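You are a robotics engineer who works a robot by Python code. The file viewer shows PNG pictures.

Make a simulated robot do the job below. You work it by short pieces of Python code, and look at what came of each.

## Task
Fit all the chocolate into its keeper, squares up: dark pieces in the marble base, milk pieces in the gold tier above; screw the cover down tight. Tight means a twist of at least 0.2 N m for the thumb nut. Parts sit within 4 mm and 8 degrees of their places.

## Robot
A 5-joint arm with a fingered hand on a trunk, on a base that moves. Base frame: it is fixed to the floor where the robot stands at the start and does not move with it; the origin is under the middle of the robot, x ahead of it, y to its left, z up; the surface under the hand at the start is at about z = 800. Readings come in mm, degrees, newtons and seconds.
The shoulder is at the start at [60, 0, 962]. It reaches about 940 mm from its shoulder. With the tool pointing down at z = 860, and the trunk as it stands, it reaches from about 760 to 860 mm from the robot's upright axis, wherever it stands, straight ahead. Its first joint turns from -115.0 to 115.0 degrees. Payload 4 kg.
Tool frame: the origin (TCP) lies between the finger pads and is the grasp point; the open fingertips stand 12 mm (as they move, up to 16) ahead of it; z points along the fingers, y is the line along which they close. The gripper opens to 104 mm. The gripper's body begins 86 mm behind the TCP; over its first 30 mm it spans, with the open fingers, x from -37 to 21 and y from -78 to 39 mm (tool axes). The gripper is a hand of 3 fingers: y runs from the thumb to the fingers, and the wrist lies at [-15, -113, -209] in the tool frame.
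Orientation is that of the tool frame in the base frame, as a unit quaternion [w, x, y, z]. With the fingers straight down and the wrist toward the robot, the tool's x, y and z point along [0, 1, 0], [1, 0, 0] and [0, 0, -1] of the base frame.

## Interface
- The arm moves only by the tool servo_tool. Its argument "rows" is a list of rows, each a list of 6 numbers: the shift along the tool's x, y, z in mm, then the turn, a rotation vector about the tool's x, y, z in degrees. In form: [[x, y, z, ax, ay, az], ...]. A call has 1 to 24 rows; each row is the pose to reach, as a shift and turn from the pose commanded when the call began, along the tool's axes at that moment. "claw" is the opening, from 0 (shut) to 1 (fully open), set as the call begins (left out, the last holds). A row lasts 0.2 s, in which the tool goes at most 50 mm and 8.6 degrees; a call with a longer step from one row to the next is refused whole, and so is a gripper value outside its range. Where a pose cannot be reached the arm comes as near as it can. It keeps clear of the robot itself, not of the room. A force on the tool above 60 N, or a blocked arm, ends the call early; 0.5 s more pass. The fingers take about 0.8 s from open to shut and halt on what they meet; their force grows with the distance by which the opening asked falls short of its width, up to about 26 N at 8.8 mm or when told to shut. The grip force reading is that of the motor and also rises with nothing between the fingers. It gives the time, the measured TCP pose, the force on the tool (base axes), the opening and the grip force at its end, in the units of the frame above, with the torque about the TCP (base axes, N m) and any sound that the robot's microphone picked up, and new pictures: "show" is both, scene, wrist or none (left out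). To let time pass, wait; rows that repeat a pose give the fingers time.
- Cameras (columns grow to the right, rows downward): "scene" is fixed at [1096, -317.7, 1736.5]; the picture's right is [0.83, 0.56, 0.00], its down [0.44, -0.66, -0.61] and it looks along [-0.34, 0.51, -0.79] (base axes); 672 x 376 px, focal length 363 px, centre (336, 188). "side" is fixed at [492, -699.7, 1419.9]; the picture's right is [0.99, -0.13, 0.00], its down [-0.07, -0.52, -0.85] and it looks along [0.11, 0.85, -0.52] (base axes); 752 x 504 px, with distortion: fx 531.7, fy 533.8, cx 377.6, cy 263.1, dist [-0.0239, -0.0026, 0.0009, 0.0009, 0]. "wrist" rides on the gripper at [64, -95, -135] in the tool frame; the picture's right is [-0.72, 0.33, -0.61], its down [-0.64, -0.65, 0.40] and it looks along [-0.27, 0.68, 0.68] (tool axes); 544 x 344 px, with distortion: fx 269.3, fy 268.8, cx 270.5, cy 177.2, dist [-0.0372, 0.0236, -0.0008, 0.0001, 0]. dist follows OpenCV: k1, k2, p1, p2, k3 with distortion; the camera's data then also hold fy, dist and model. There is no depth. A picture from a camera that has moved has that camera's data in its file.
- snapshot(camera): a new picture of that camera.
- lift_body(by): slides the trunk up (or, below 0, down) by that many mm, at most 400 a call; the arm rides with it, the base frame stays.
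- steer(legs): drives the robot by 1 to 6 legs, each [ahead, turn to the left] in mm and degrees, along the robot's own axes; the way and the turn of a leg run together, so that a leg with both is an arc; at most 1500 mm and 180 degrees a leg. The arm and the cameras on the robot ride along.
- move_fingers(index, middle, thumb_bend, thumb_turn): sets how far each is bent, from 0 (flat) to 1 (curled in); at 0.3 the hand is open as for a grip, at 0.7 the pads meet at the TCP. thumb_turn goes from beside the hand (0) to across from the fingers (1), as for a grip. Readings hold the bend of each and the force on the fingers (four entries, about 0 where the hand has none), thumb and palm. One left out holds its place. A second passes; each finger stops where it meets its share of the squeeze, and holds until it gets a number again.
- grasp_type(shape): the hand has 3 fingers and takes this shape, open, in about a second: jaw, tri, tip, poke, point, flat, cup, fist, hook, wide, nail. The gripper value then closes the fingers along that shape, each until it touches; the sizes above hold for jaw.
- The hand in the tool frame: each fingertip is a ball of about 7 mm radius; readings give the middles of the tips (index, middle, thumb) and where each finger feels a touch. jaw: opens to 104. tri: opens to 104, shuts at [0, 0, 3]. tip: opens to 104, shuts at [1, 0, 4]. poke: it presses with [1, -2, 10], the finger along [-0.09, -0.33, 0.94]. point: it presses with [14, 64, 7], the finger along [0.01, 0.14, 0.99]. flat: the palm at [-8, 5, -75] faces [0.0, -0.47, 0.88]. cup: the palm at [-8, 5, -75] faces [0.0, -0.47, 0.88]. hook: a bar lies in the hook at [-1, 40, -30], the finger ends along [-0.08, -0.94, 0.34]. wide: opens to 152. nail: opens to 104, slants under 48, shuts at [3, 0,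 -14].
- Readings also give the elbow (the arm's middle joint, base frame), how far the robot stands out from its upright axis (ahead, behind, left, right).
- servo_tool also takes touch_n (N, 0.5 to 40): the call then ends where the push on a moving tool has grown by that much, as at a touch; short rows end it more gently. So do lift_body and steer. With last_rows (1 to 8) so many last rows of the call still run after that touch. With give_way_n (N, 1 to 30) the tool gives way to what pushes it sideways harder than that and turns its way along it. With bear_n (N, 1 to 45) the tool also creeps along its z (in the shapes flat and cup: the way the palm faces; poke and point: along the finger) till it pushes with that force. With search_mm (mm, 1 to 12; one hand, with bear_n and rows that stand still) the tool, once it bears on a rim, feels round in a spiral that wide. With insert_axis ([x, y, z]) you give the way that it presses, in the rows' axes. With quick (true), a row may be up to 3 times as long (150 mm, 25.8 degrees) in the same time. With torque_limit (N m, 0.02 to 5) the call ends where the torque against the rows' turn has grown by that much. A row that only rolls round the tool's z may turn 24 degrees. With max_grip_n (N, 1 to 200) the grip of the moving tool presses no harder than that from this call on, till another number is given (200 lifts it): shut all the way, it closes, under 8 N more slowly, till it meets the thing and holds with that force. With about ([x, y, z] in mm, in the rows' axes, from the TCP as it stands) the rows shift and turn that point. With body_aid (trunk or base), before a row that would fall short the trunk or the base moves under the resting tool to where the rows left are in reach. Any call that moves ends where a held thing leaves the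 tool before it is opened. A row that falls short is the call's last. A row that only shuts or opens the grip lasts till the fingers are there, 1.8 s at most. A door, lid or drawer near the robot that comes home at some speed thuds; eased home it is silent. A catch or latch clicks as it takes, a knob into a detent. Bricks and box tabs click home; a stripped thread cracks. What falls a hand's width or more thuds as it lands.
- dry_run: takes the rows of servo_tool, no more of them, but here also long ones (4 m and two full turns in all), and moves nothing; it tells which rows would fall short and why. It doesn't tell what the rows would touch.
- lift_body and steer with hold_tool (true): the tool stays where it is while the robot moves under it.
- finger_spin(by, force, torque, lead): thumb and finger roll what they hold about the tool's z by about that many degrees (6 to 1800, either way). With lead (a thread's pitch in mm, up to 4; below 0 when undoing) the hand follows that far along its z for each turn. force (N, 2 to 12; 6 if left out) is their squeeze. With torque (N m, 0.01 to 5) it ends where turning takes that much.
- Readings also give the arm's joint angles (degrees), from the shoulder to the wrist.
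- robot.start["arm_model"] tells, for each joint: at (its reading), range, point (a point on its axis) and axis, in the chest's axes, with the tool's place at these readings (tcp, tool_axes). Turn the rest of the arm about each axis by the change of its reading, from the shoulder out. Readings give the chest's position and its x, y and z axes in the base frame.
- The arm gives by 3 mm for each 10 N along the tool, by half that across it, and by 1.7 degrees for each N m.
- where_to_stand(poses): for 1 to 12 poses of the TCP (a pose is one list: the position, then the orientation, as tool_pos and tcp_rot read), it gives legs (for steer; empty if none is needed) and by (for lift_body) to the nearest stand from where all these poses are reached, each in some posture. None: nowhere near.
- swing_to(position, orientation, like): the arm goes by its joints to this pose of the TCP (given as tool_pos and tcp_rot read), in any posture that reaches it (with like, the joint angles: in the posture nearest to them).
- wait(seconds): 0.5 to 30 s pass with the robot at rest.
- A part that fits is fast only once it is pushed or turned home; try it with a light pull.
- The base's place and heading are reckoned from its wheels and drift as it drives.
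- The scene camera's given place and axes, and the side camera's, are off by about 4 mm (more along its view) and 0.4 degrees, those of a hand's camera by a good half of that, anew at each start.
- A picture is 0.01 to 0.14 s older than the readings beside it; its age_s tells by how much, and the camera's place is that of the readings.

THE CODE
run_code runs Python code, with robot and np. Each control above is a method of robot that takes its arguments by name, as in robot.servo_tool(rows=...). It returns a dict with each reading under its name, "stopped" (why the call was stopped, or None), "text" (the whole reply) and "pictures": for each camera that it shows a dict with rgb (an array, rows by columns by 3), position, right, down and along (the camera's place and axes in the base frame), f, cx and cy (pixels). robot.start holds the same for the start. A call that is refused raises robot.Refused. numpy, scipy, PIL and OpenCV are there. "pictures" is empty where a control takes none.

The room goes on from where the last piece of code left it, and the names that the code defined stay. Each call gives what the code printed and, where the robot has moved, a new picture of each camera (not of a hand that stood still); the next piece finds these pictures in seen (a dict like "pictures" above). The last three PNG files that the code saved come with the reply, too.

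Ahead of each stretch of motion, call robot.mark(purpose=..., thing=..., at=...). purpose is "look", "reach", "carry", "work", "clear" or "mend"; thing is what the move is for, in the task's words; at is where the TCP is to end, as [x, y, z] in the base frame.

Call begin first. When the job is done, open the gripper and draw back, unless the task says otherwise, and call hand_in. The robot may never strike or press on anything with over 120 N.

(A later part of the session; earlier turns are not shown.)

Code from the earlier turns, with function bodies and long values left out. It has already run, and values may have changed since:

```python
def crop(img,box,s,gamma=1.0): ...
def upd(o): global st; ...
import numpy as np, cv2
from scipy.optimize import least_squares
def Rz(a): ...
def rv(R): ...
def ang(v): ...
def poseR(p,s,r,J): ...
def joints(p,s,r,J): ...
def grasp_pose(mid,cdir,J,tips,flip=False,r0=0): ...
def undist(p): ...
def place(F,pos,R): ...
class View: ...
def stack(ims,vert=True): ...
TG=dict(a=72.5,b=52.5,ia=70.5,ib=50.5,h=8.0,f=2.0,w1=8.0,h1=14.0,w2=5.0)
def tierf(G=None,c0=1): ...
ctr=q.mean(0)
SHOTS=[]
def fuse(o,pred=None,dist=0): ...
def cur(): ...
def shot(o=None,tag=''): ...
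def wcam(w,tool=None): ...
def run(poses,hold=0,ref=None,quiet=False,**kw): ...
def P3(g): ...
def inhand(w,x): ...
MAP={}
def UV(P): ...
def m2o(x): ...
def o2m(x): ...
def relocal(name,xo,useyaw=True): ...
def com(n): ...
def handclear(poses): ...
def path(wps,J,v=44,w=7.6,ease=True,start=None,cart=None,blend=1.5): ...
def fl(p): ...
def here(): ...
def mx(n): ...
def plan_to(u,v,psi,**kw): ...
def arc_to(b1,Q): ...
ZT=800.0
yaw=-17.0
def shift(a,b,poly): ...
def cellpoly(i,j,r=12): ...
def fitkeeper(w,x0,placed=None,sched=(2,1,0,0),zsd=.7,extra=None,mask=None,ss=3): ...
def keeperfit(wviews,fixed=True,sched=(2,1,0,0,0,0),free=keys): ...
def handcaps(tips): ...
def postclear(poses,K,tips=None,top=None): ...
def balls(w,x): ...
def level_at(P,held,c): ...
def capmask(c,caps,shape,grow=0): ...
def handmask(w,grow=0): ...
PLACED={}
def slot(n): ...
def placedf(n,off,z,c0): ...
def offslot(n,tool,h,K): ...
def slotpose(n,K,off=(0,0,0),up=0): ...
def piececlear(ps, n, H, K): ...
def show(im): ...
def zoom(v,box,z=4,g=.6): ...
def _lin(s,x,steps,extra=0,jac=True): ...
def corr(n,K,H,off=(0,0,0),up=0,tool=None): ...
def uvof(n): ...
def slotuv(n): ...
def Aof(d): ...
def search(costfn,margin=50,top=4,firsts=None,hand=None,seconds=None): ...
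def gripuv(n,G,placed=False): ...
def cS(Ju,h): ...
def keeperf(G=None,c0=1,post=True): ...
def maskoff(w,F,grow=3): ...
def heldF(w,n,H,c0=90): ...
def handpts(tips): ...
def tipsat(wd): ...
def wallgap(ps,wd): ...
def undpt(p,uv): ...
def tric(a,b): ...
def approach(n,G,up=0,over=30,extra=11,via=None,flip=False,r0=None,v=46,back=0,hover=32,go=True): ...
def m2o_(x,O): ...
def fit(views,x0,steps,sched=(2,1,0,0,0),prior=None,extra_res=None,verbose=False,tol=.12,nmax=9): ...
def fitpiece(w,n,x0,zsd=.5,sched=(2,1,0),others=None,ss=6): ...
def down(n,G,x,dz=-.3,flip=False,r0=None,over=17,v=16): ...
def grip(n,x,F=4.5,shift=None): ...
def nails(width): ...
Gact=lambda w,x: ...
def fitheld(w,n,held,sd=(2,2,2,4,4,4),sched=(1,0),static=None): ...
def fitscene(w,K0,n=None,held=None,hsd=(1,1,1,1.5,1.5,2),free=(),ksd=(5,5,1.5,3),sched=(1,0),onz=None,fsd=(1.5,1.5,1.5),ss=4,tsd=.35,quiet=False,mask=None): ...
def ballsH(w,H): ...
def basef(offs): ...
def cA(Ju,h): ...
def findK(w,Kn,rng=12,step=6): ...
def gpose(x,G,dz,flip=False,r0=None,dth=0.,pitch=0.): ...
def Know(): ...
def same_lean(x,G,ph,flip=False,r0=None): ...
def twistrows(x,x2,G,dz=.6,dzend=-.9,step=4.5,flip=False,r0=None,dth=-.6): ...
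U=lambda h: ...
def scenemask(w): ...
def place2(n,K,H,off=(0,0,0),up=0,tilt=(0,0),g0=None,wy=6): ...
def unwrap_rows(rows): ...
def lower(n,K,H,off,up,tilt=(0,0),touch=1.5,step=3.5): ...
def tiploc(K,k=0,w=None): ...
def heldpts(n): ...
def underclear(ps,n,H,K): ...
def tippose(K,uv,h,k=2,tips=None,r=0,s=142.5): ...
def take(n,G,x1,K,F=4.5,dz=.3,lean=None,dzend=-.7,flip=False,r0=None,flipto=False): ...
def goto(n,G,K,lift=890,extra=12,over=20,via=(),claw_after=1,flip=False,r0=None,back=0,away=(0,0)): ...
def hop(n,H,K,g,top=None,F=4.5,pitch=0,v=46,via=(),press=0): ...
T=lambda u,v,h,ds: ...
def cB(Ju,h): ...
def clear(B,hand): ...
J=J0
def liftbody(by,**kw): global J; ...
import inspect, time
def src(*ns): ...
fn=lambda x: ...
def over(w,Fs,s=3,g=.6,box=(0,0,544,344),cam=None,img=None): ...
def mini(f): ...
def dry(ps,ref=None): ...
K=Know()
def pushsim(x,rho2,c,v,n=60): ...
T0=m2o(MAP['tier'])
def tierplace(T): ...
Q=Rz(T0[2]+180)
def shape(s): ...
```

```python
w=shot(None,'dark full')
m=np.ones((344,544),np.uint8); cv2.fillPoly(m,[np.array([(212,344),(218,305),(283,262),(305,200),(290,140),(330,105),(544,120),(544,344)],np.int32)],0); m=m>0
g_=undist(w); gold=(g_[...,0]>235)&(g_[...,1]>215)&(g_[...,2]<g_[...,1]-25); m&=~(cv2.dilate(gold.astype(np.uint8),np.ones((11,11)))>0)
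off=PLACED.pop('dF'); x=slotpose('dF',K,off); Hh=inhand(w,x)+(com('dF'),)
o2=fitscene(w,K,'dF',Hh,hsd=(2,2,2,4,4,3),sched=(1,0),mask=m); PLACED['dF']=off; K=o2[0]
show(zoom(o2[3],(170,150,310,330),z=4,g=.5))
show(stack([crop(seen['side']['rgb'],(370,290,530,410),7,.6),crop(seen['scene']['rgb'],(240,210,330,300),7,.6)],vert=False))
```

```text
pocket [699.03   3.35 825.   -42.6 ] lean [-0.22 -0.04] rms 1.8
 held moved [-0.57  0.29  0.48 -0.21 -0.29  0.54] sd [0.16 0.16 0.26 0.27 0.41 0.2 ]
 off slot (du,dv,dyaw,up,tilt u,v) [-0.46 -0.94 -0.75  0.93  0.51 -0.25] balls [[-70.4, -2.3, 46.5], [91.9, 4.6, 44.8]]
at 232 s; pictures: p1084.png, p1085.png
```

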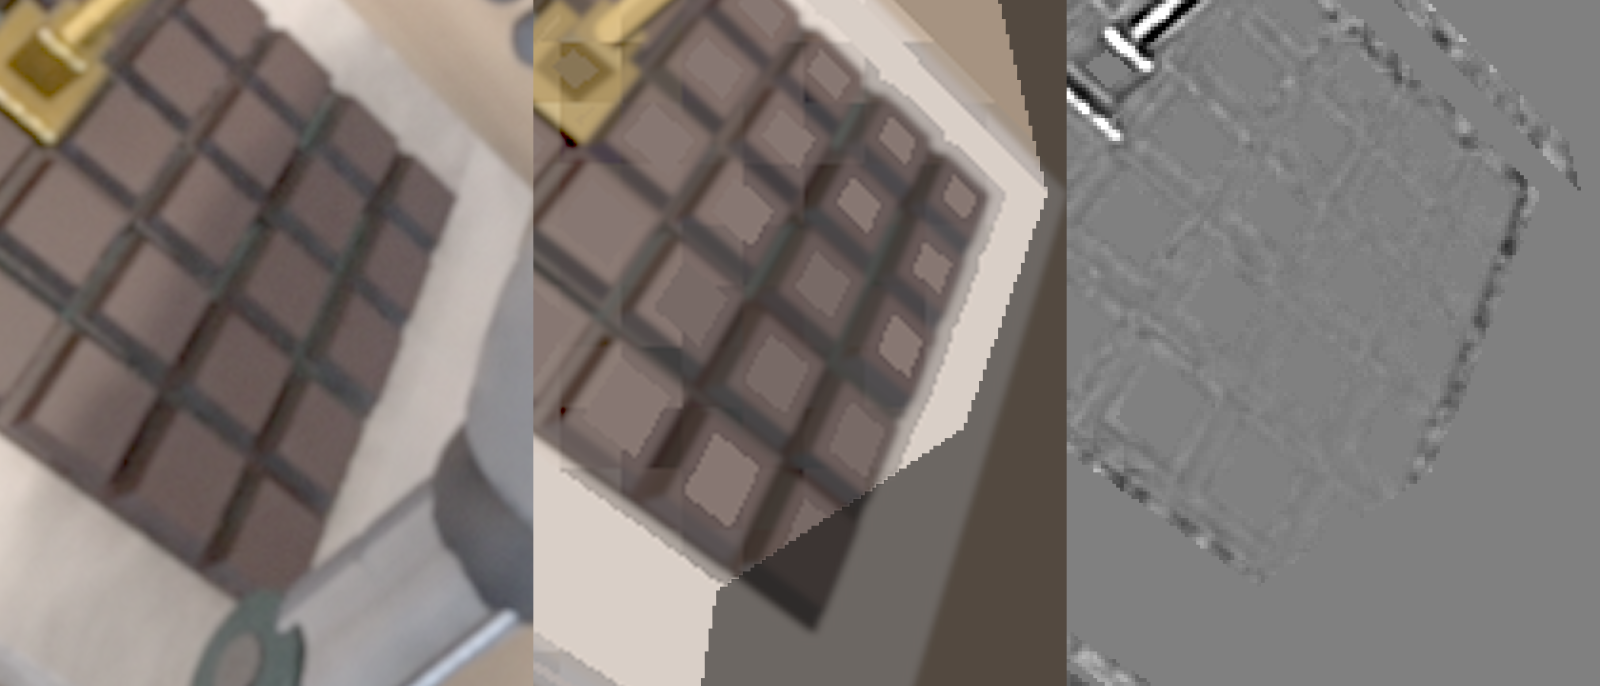

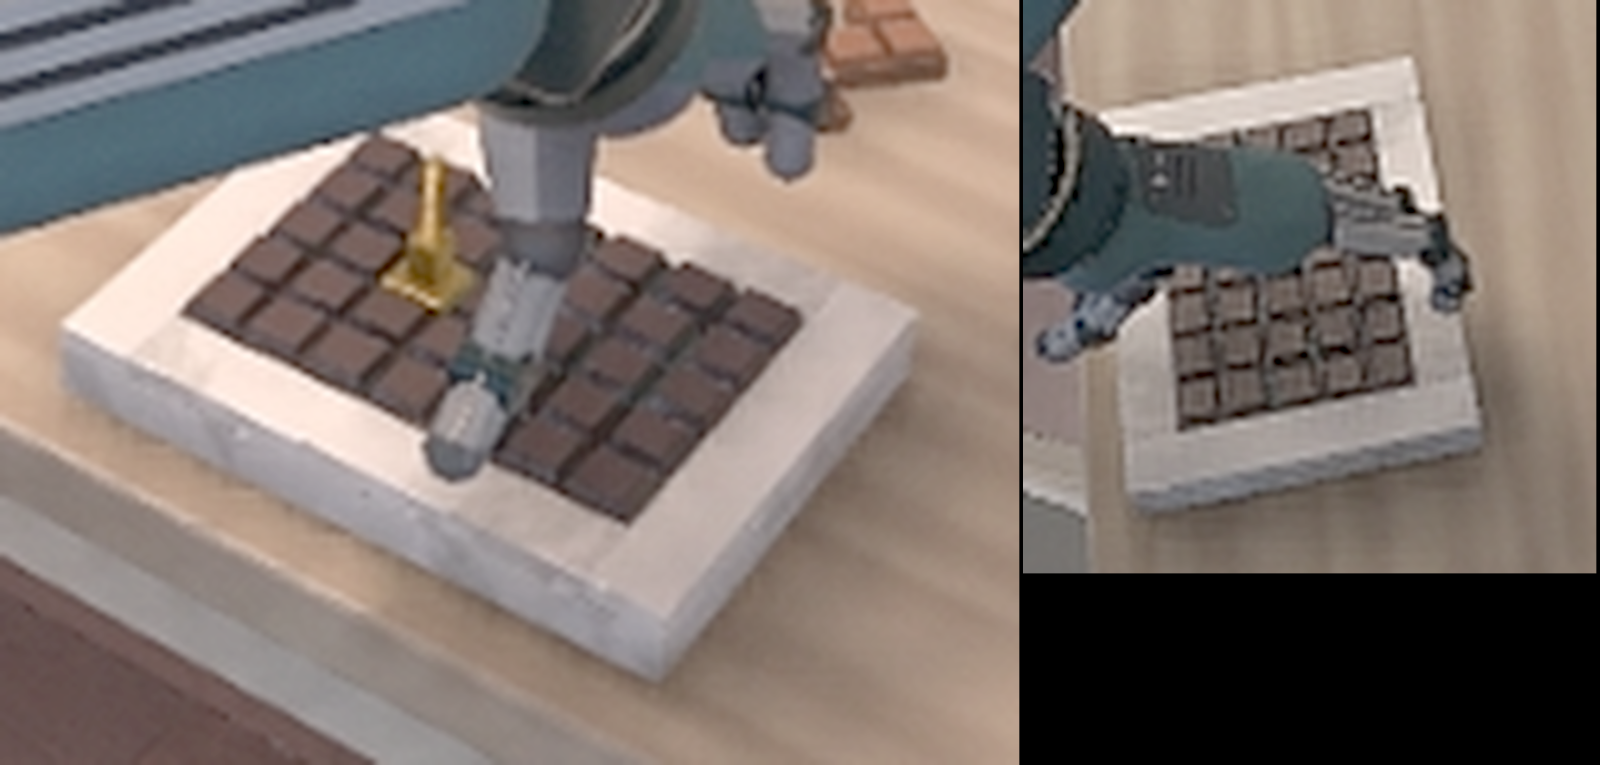

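```python
K=np.r_[699.3,3.45,825.4,-42.63]; relocal('K',K[[0,1,3]]); KZ=825.4
def ptpose(T,t,s=142.5,r=0):
    """tool pose with the tool point t at the world point T"""
    t=np.array(t,float); p=np.array(T,float)
    for i in range(5): p=T-poseR(p,s,r,J)[0]@t
    return p,s,r
tw=[[5.5,69.5,-3],[-11.3,67.5,-1.5],[-.5,-70,-3.5]]
T0=m2o(MAP['tier']); Q=Rz(T0[2]+180)
g=ptpose(np.r_[T0[:2],ZT+9+24]+Q@[-60,53.4+7+8,0],tw[0],s=150,r=0); print(g,joints(*g,J).round(1))
p,s,r=here(); Qk=Rz(K[3])
ps=path([(p+Qk@[0,110,30],s,r),(g[0]+[0,0,25],g[1],g[2]),g],J,v=46)
print(len(ps),postclear(ps,K),postclear(ps,K,tw),handclear(ps),wallgap(ps[-4:],124))
print(dry(ps)[:200])
assert postclear(ps,K)[0]>10
o=run(ps,claw=124/152); w=shot(o,'over tier'); print(o['fingertips'],o['bend'])
```

```text
(array([871.66008367, 330.4098829 , 838.51648744]), 150, 0) [56.8 78.9 67.8  3.3  0. ]
11 (45.7, 'pose', 1, 'part', 1) (45.7, 'pose', 1, 'part', 1) (30.3, 'pose', 10, 'part', 9) 935.6
every row is in reach
fingertips at the last pose, as now bent (base frame): [[912.0, 400.0, 842.0], [924.0, 389.0, 840.0], [829.0, 263.0, 862.0]]
t=234.7 at [871.4 331.4 840.5] rd-cmd [array([-1. ,  0.9,  2.6]), array([0.4, 1.5, 2.3])] [-0.09  0.06 -0.05] F [-0.2, 0.2, -0.9] w 124.0 grip 0.0
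[[5.3, 69.1, -3.2], [-11.5, 68.9, -2.3], [0.1, -68.4, -4.0]] [0.24, 0.25, 0.0, 1.0]
at 235 s; pictures: scene, wrist, side
```

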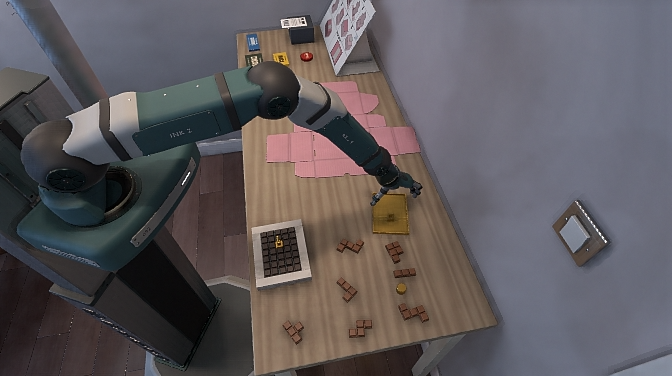

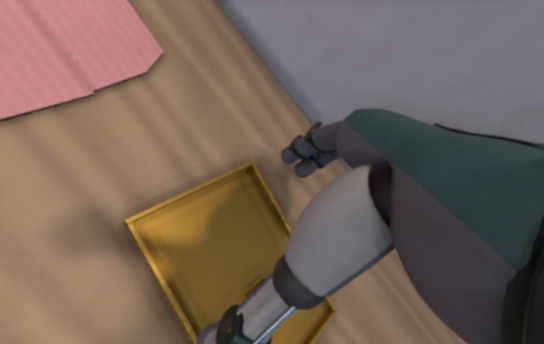

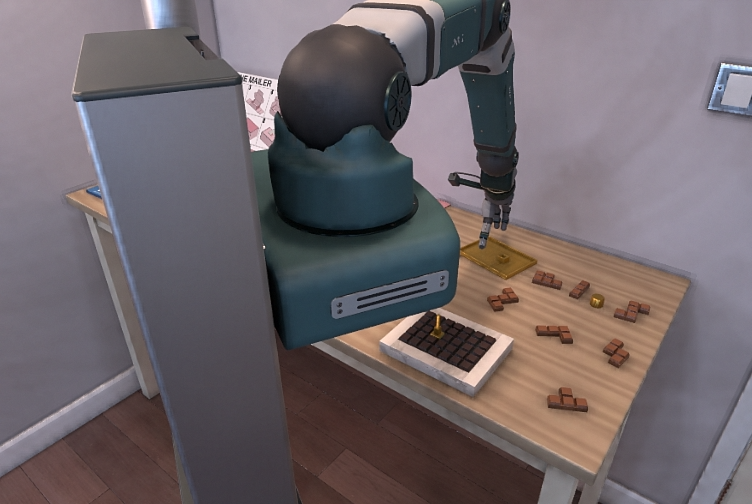

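```python
def widemask(w):
    m=np.ones((344,544),np.uint8)
    cv2.fillPoly(m,[np.array([(190,344),(196,322),(230,300),(268,268),(284,238),(300,202),(325,180),(290,182),(276,152),(300,128),(330,115),(352,103),(400,104),(544,134),(544,344),(440,344),(392,258),(335,298),(305,315),(275,344)],np.int32)],0)
    return m>0
def fittier(w,x0,mask,sched=(3,2,1,0),zsd=1.,ss=4):
    cam=wcam(w); F=tierf(); fn=lambda x:(cam,place(F,x[:3],Rz(x[3])))
    v=View(fn,x0,mask,sig=.9,ss=ss,near=3,margin=16); x,sd=fit([v],x0,[.4,.4,.5,.3],sched=sched,prior=(x0,[20,20,zsd,10]))
    print('tier',x.round(2),'sd',sd.round(2),'rms %.1f'%v.rms); return x,v
xt,v=fittier(w,np.r_[T0[:2],ZT,T0[2]],widemask(w)); print(T0)
show(v.pic(3,.7))
show(over(w,[(place(tierf(),xt[:3],Rz(xt[3])),(0,0,255))],s=5,g=.7,box=(110,130,350,344)))
```

```text
tier [879.95 304.13 797.36 122.32] sd [0.02 0.03 0.07 0.02] rms 3.1
[879.75018799 304.0308349  122.58137176]
at 235 s; pictures: p1086.png, p1087.png
```

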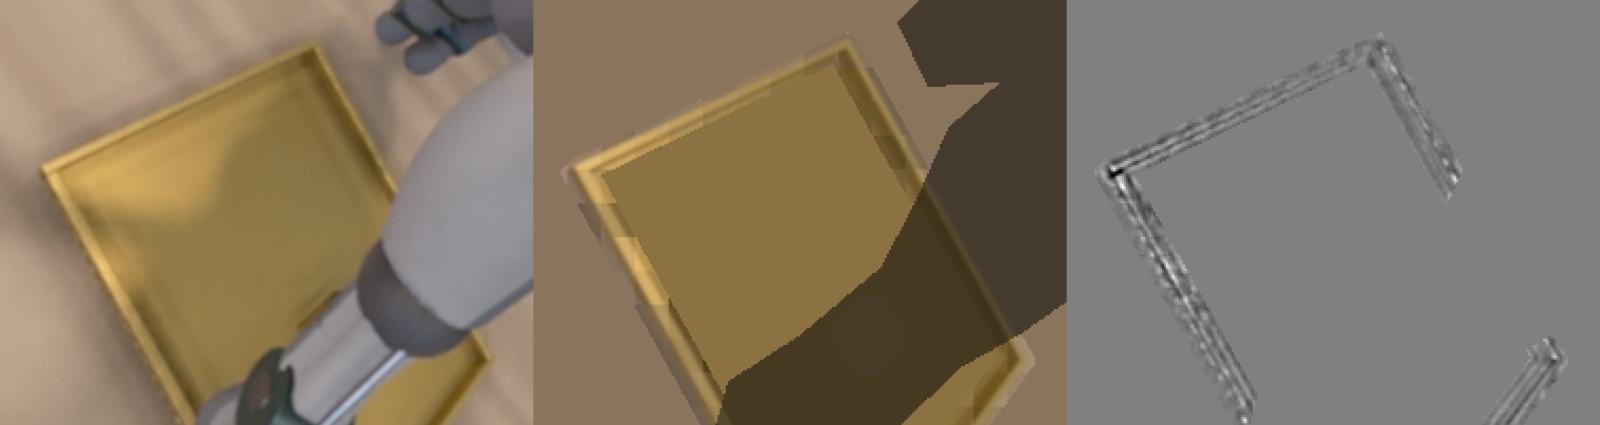

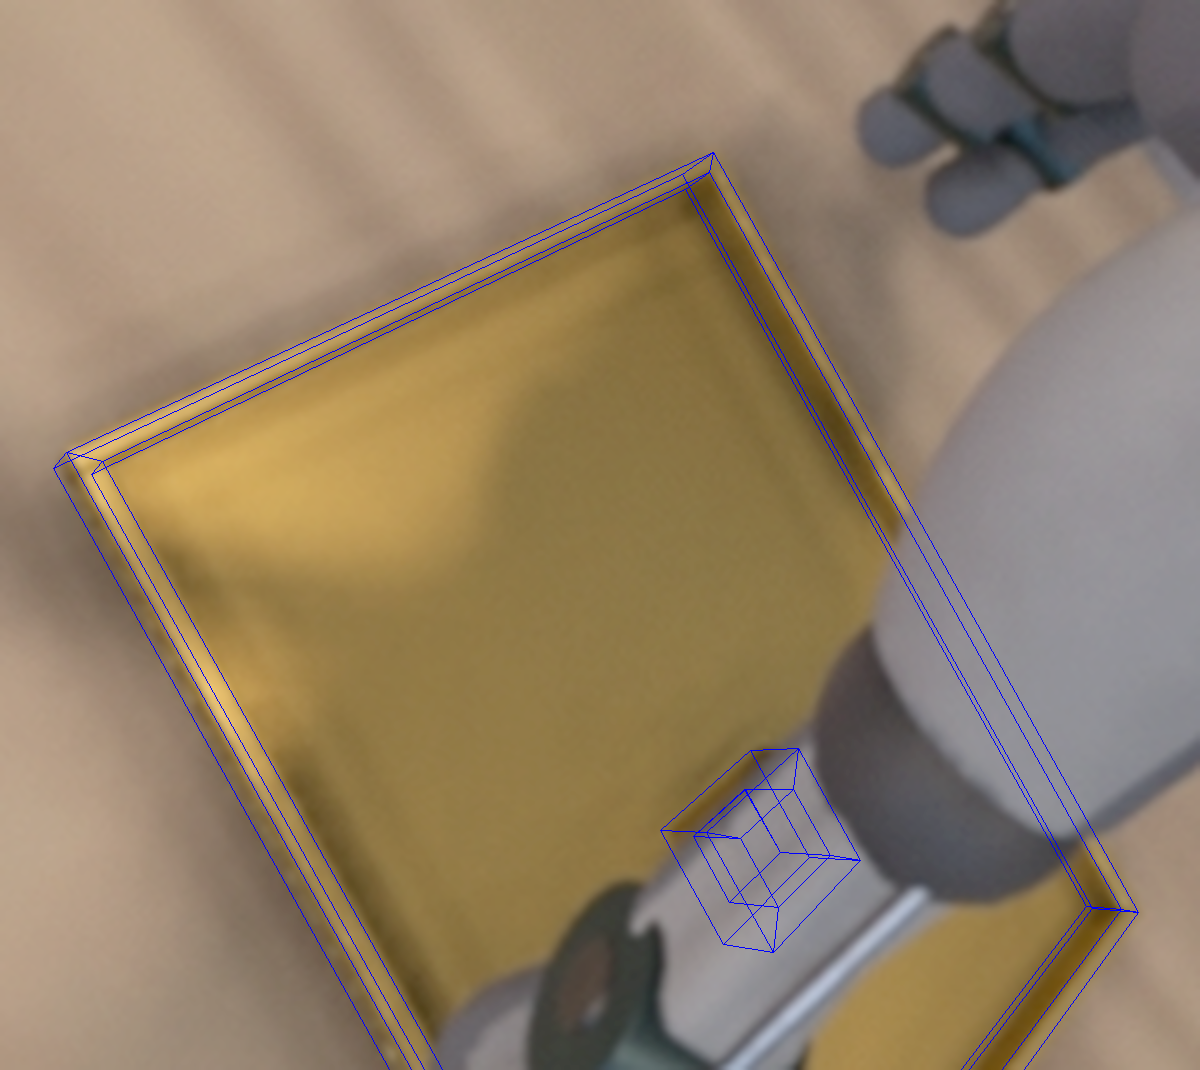

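```python
print([(i,s.get('tag')) for i,s in enumerate(SHOTS)][-8:])
ws=[SHOTS[-1]]+[s for s in SHOTS[-8:-1] if s.get('tag') in('over dF','over slot dF','dark full')]
keys=['a','b','ia','ib','h','f']
def tfit(ws,masks,x0,sdp=(1.5,1.5,1.5,1.5,2,2),zsd=.5):
    X0=np.r_[x0,[TG[k] for k in keys]]; vs=[]
    for w_,m in zip(ws,masks):
        cam=wcam(w_)
        fn=lambda x,cam=cam:(cam,place(tierf(dict(TG,**dict(zip(keys,x[4:])))),x[:3],Rz(x[3])))
        vs.append(View(fn,X0,m,sig=.9,ss=5,near=3,margin=10))
    x,sd=fit(vs,X0,[.3,.3,.4,.2,.3,.3,.3,.3,.4,.4],sched=(1.5,1,0),prior=(X0,[10,10,zsd,5]+list(sdp)),nmax=12)
    print(x.round(2),sd.round(2),[round(float(v.rms),1) for v in vs]); return x,vs
X,vs=tfit(ws,[widemask(ws[0])]+[handmask(s) for s in ws[1:]],np.r_[xt[:2],800,xt[3]])
show(stack([v.pic(3,.7) for v in vs]))
```

```text
[(96, 'high over K'), (97, 'over dF'), (98, 'around dF'), (99, 'grip dF'), (100, 'twisted dF'), (101, 'over slot dF'), (102, 'dark full'), (103, 'over tier')]
[880.83 304.74 797.31 122.45  73.25  53.86  70.97  51.07   8.42   2.4 ] [0.01 0.02 0.07 0.02 0.02 0.02 0.03 0.02 0.1  0.14] [3.0, 3.4, 3.1, 3.7]
at 235 s; pictures: p1088.png
```

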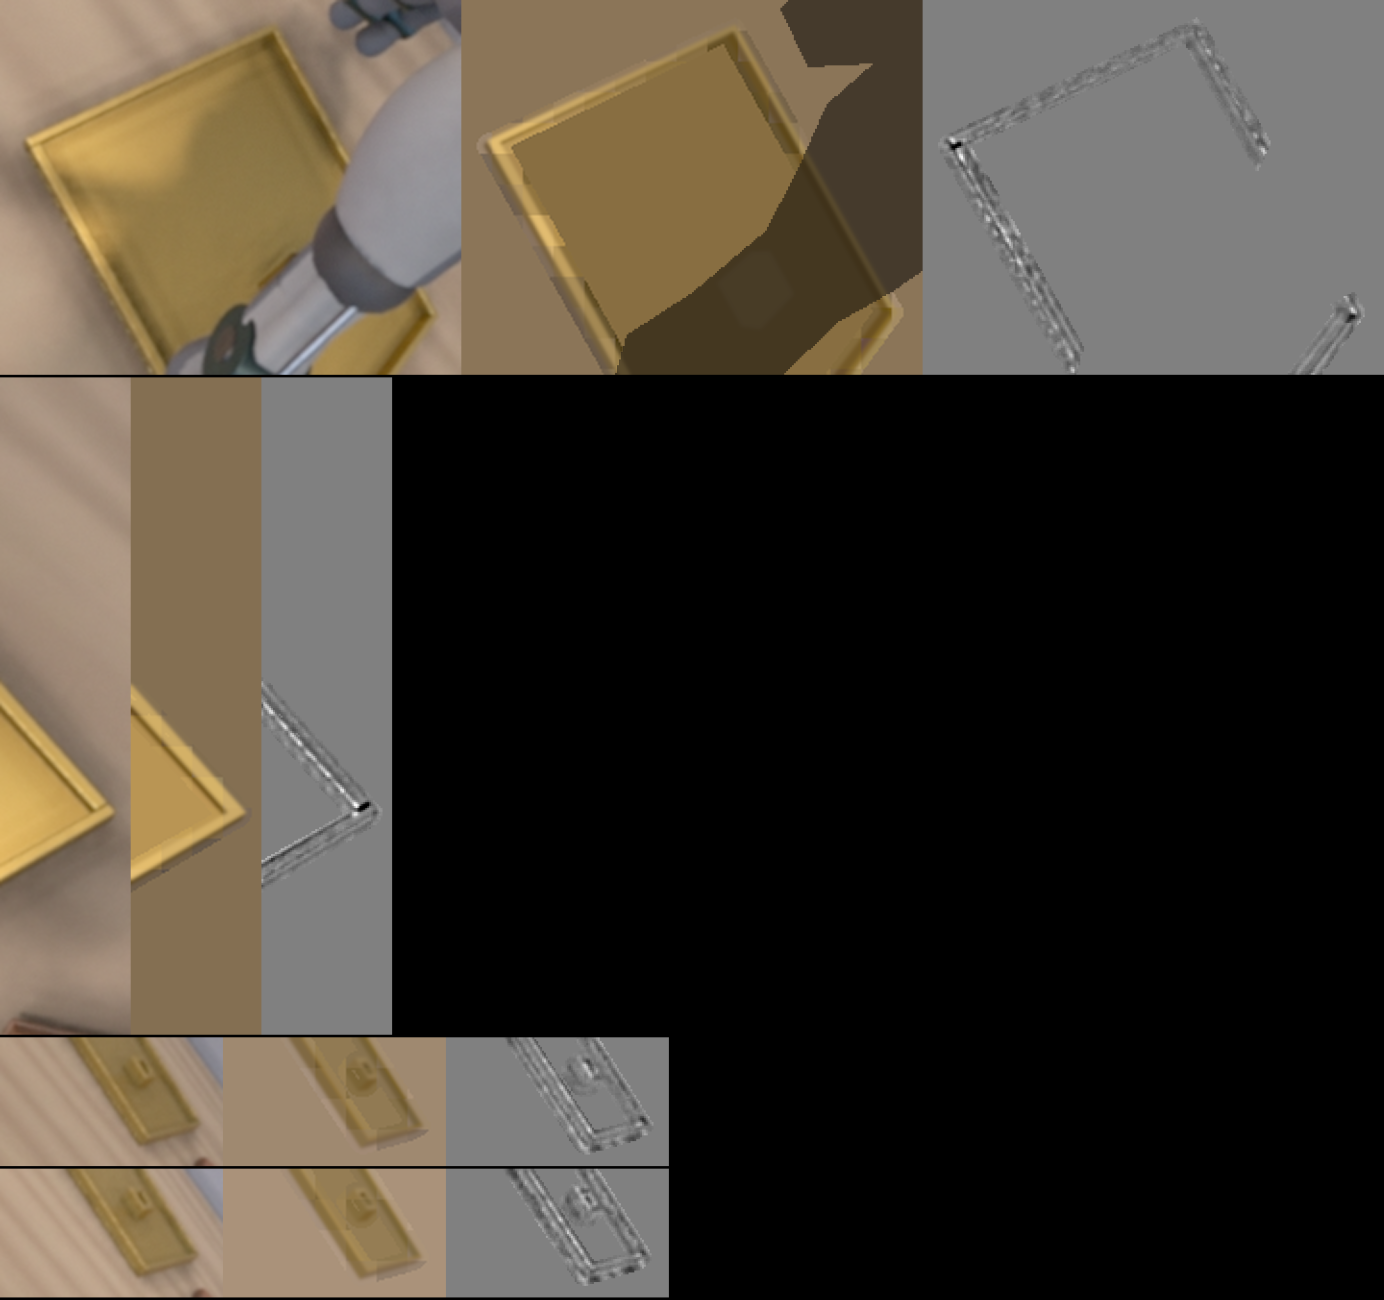

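```python
xq=np.r_[879.8,304.05,800,122.45]
F=place(tierf(),xq[:3],Rz(xq[3]))
a=crop(undist(SHOTS[102]).clip(0,255).astype(np.uint8),(235,0,325,70),9,.8); b=over(SHOTS[102],[(F,(0,0,255))],s=9,g=.8,box=(235,0,325,70))
c=crop(undist(SHOTS[97]).clip(0,255).astype(np.uint8),(0,190,90,270),9,.8); d=over(SHOTS[97],[(F,(0,0,255))],s=9,g=.8,box=(0,190,90,270))
show(np.vstack([np.hstack([a,b]),np.hstack([c,d])]))
a=crop(undist(w).clip(0,255).astype(np.uint8),(115,195,185,265),11,.8); b=over(w,[(F,(0,0,255))],s=11,g=.8,box=(115,195,185,265))
c=crop(undist(w).clip(0,255).astype(np.uint8),(220,150,290,220),11,.8); d=over(w,[(F,(0,0,255))],s=11,g=.8,box=(220,150,290,220))
show(np.vstack([np.hstack([a,b]),np.hstack([c,d])]))
```

```text
at 235 s; pictures: p1089.png, p1090.png
```

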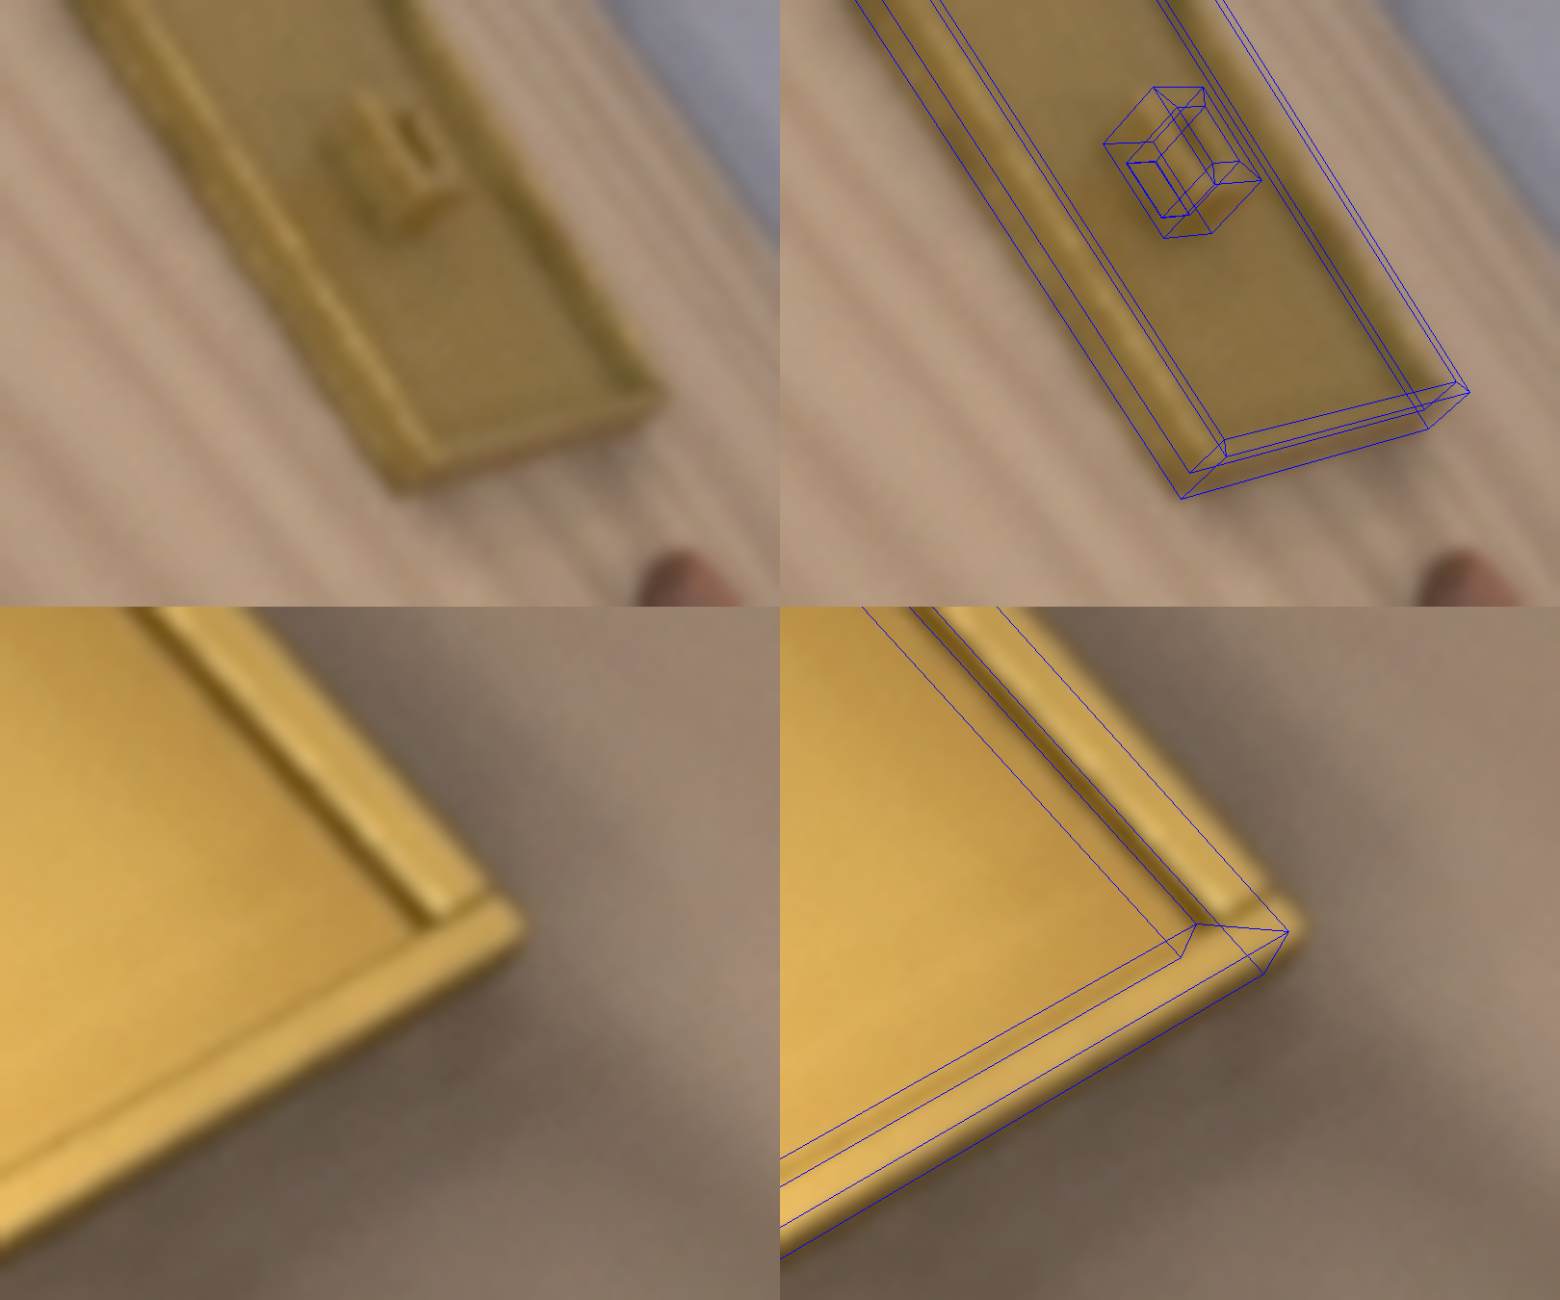

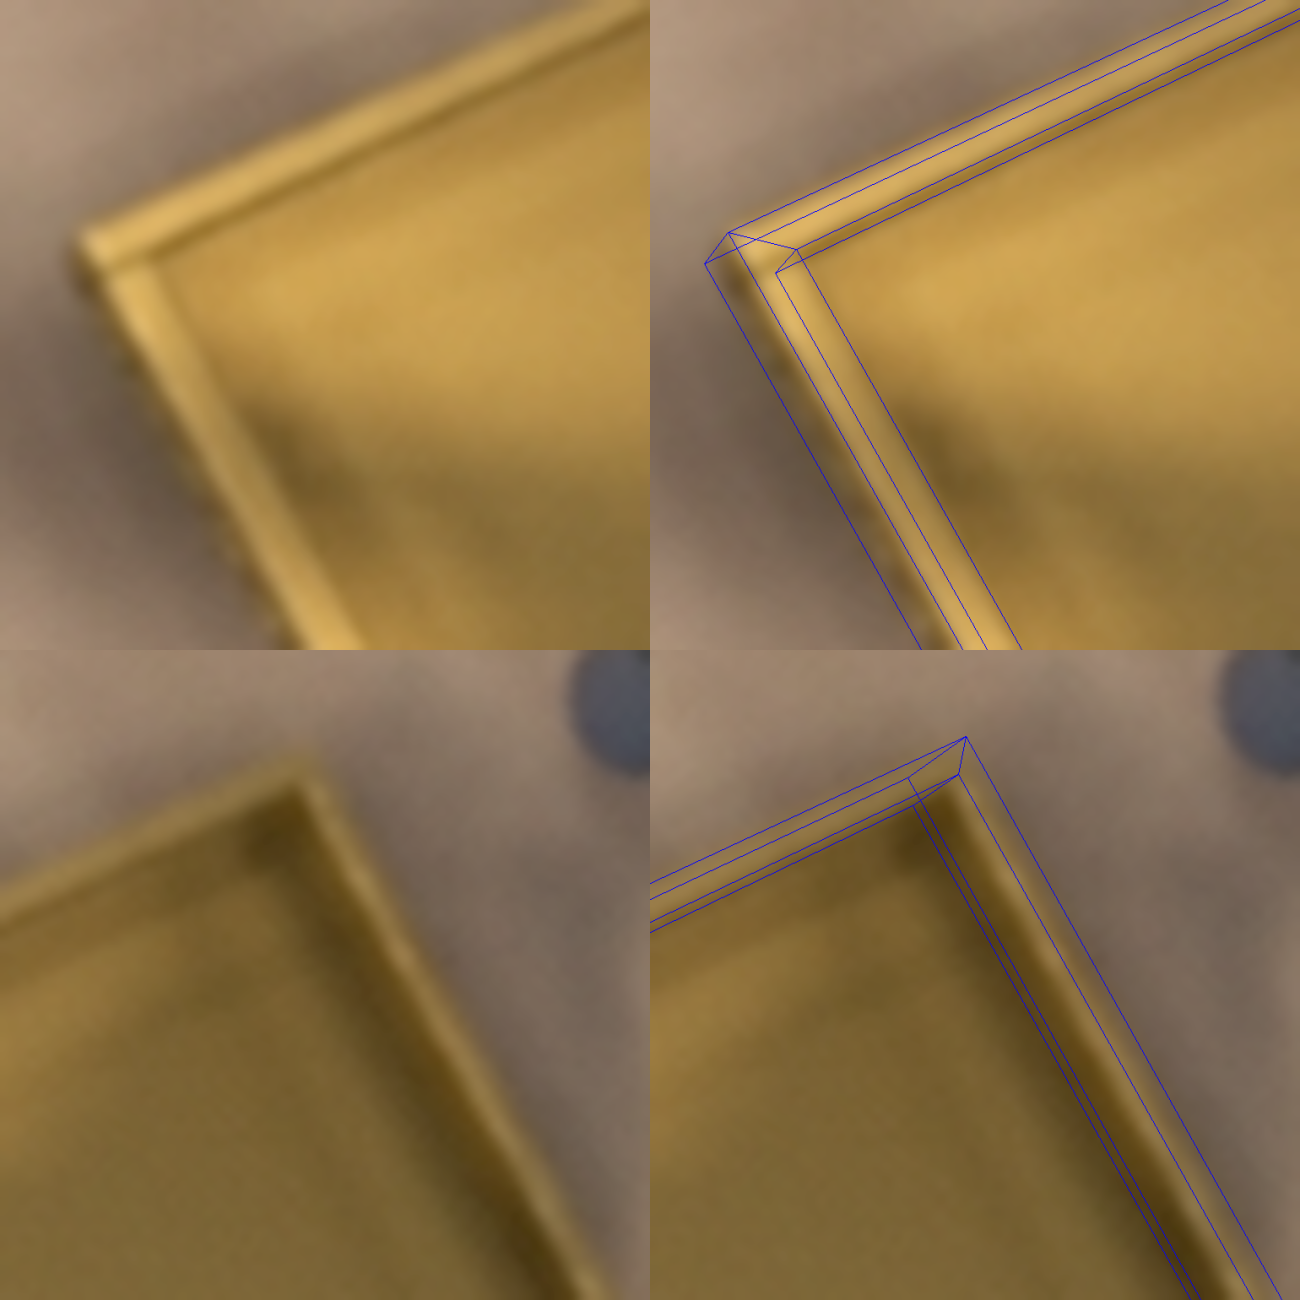

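```python
TG.update(a=73.3,b=53.35,h=9.2,f=2.2,h1=14.2)
xt,v=fittier(w,np.r_[T0[:2],ZT,T0[2]],widemask(w),sched=(2,1,0),zsd=.3)
tw=[[5.4,69.0,-3.2],[-11.4,68.8,-2.3],[0,-68.6,-4.0]]
T0=xt[[0,1,3]]; Q=Rz(T0[2]+180); C=np.r_[T0[:2],ZT]
a=C+Q@[-60,53.4+7+6,8.8]; d=Q@Rz(7)@[0,-1,0]
A=ptpose(a,tw[0],150,-5); R,_=poseR(*A,J); print('tip heights',[round(float((A[0]+R@t)[2]-ZT),1) for t in tw])
Tp,_=pushsim(T0,5000,(C+Q@[-60,53.4,0])[:2],d[:2]*50); print('predicted',Tp.round(1))
NW=[[-3,60.5,11.0],[0,-61,11.0]]
gm=grasp_pose(np.r_[Tp[:2],ZT+10],Tp[2]+270,J,NW); print(gm)
ps=path([(A[0]+[0,0,6],A[1],A[2])],J,v=16,ease=False)+[P3(A)]
ps+=[P3(ptpose(a+d*L,tw[0],150,-5)) for L in (6,16,28,40,50,56)]
E=ptpose(a+d*53+[0,0,9],tw[0],149,-4); ps+=[P3(E)]+path([gm],J,v=26,start=P3(E))
print(len(ps),[np.round([(p_+R_@t)[2]-ZT for t in tw]).astype(int).tolist() for p_,R_ in ps],handclear(ps))
robot.mark(purpose='work',thing='gold tier',at=fl(gm[0]))
o=run(ps); w=shot(o,'over tier 2')
xt2,v=fittier(w,np.r_[Tp[:2],ZT,Tp[2]],widemask(w),sched=(4,3,2,1,0),zsd=.5); show(v.pic(3,.7)); print(tierplace(xt2[[0,1,3]]))
```

```text
tier [879.96 304.12 798.68 122.34] sd [0.02 0.03 0.06 0.02] rms 3.0
tip heights [8.8, 8.7, 26.9]
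predicted [862.2 271.7 137.3]
(array([861.84436749, 272.355585  , 821.07924143]), np.float64(142.6878914792075), np.float64(6.737737874068388))
14 [[25, 24, 43], [15, 15, 33], [9, 9, 27], [9, 9, 27], [9, 9, 27], [9, 9, 27], [9, 9, 27], [9, 9, 27], [9, 9, 27], [18, 18, 33], [19, 19, 32], [22, 21, 28], [24, 22, 26], [25, 23, 25]] (6.5, 'pose', 2, 'part', 9)
t=238.0 at [862.4 271.6 820.2] rd-cmd [array([ 0.5, -2.6, -1.4]), array([ 1.4, -0.2, -1.6])] [ 0.11 -0.13 -0.1 ] F [0.1, 0.0, -0.3] w 124.2 grip 0.0
tier [862.45 275.69 799.47 142.41] sd [0.02 0.03 0.06 0.03] rms 3.4
(array([143.1,   1.3]), np.float64(0.8), [(array([ 216.6, -171. ]), array([-2.5, -3.8,  1.1])), (array([217.1, 171. ]), array([ 3.7,  5.1, 12.8]))])
at 238 s; pictures: scene, wrist, side, p1091.png
```

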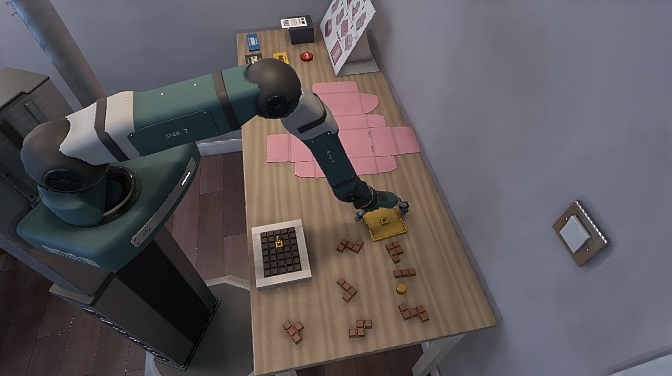

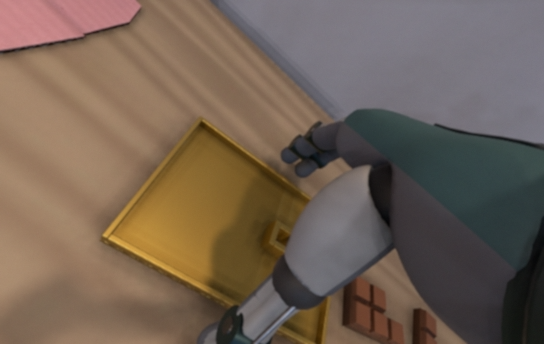

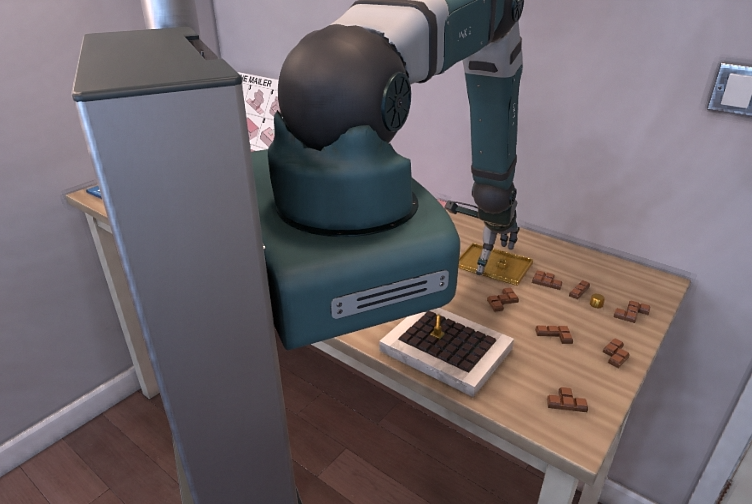

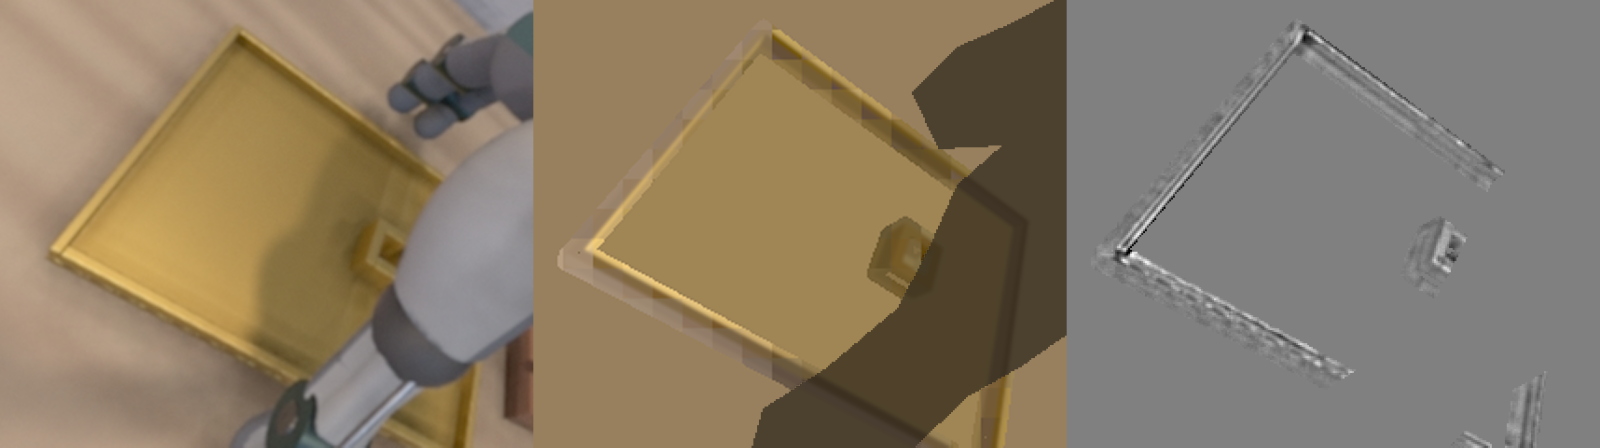

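```python
cam=wcam(w); c1=cam.onz(np.array([202.3,118.3]),809.2); c2=cam.onz(np.array([101.5,238.0]),809.2); print(c1,c2,np.linalg.norm(c1-c2))
yaw=ang(c2-c1)-90; ctr=(c1+c2)/2-Rz(yaw)@[73.3,0,0]; print(ctr,yaw)
xt2,v=fittier(w,np.r_[ctr[:2],ZT,yaw],widemask(w),sched=(1,0),zsd=.3); show(v.pic(3,.7)); print(tierplace(xt2[[0,1,3]]))
show(over(w,[(place(tierf(),xt2[:3],Rz(xt2[3])),(0,0,255))],s=5,g=.7,box=(90,105,350,344)))
```

```text
[[841.6422528 361.3086689 809.2      ]] [[776.24045712 277.63630852 809.2       ]] 106.20008836535013
Traceback (most recent call last):
  File "code183", line 2, in <module>
    yaw=ang(c2-c1)-90; ctr=(c1+c2)/2-Rz(yaw)@[73.3,0,0]; print(ctr,yaw)
        ~~~^^^^^^^
IndexError: index 1 is out of bounds for axis 0 with size 1
at 238 s; pictures: none, as the robot has not moved
```

```python
c1,c2=c1[0],c2[0]
yaw=ang(c2-c1)-90+360*(ang(c2-c1)<0); ctr=(c1+c2)/2-Rz(yaw)@[73.3,0,0]; print(ctr,yaw)
xt2,v=fittier(w,np.r_[ctr[:2],ZT,yaw],widemask(w),sched=(1,0),zsd=.3); show(v.pic(3,.7)); print(tierplace(xt2[[0,1,3]]))
show(over(w,[(place(tierf(),xt2[:3],Rz(xt2[3])),(0,0,255))],s=5,g=.7,box=(90,105,350,344)))
```

```text
[866.69256883 274.33173886 809.2       ] 141.98733804264808
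tier [867.81 275.56 798.92 142.64] sd [0.02 0.03 0.06 0.02] rms 3.7
(array([143.1,   0.6]), np.float64(0.4), [(array([ 216.5, -171. ]), array([-2.8, -4.2,  1. ])), (array([217.1, 171. ]), array([ 3.4,  4.7, 12.8]))])
at 238 s; pictures: p1092.png, p1093.png
```

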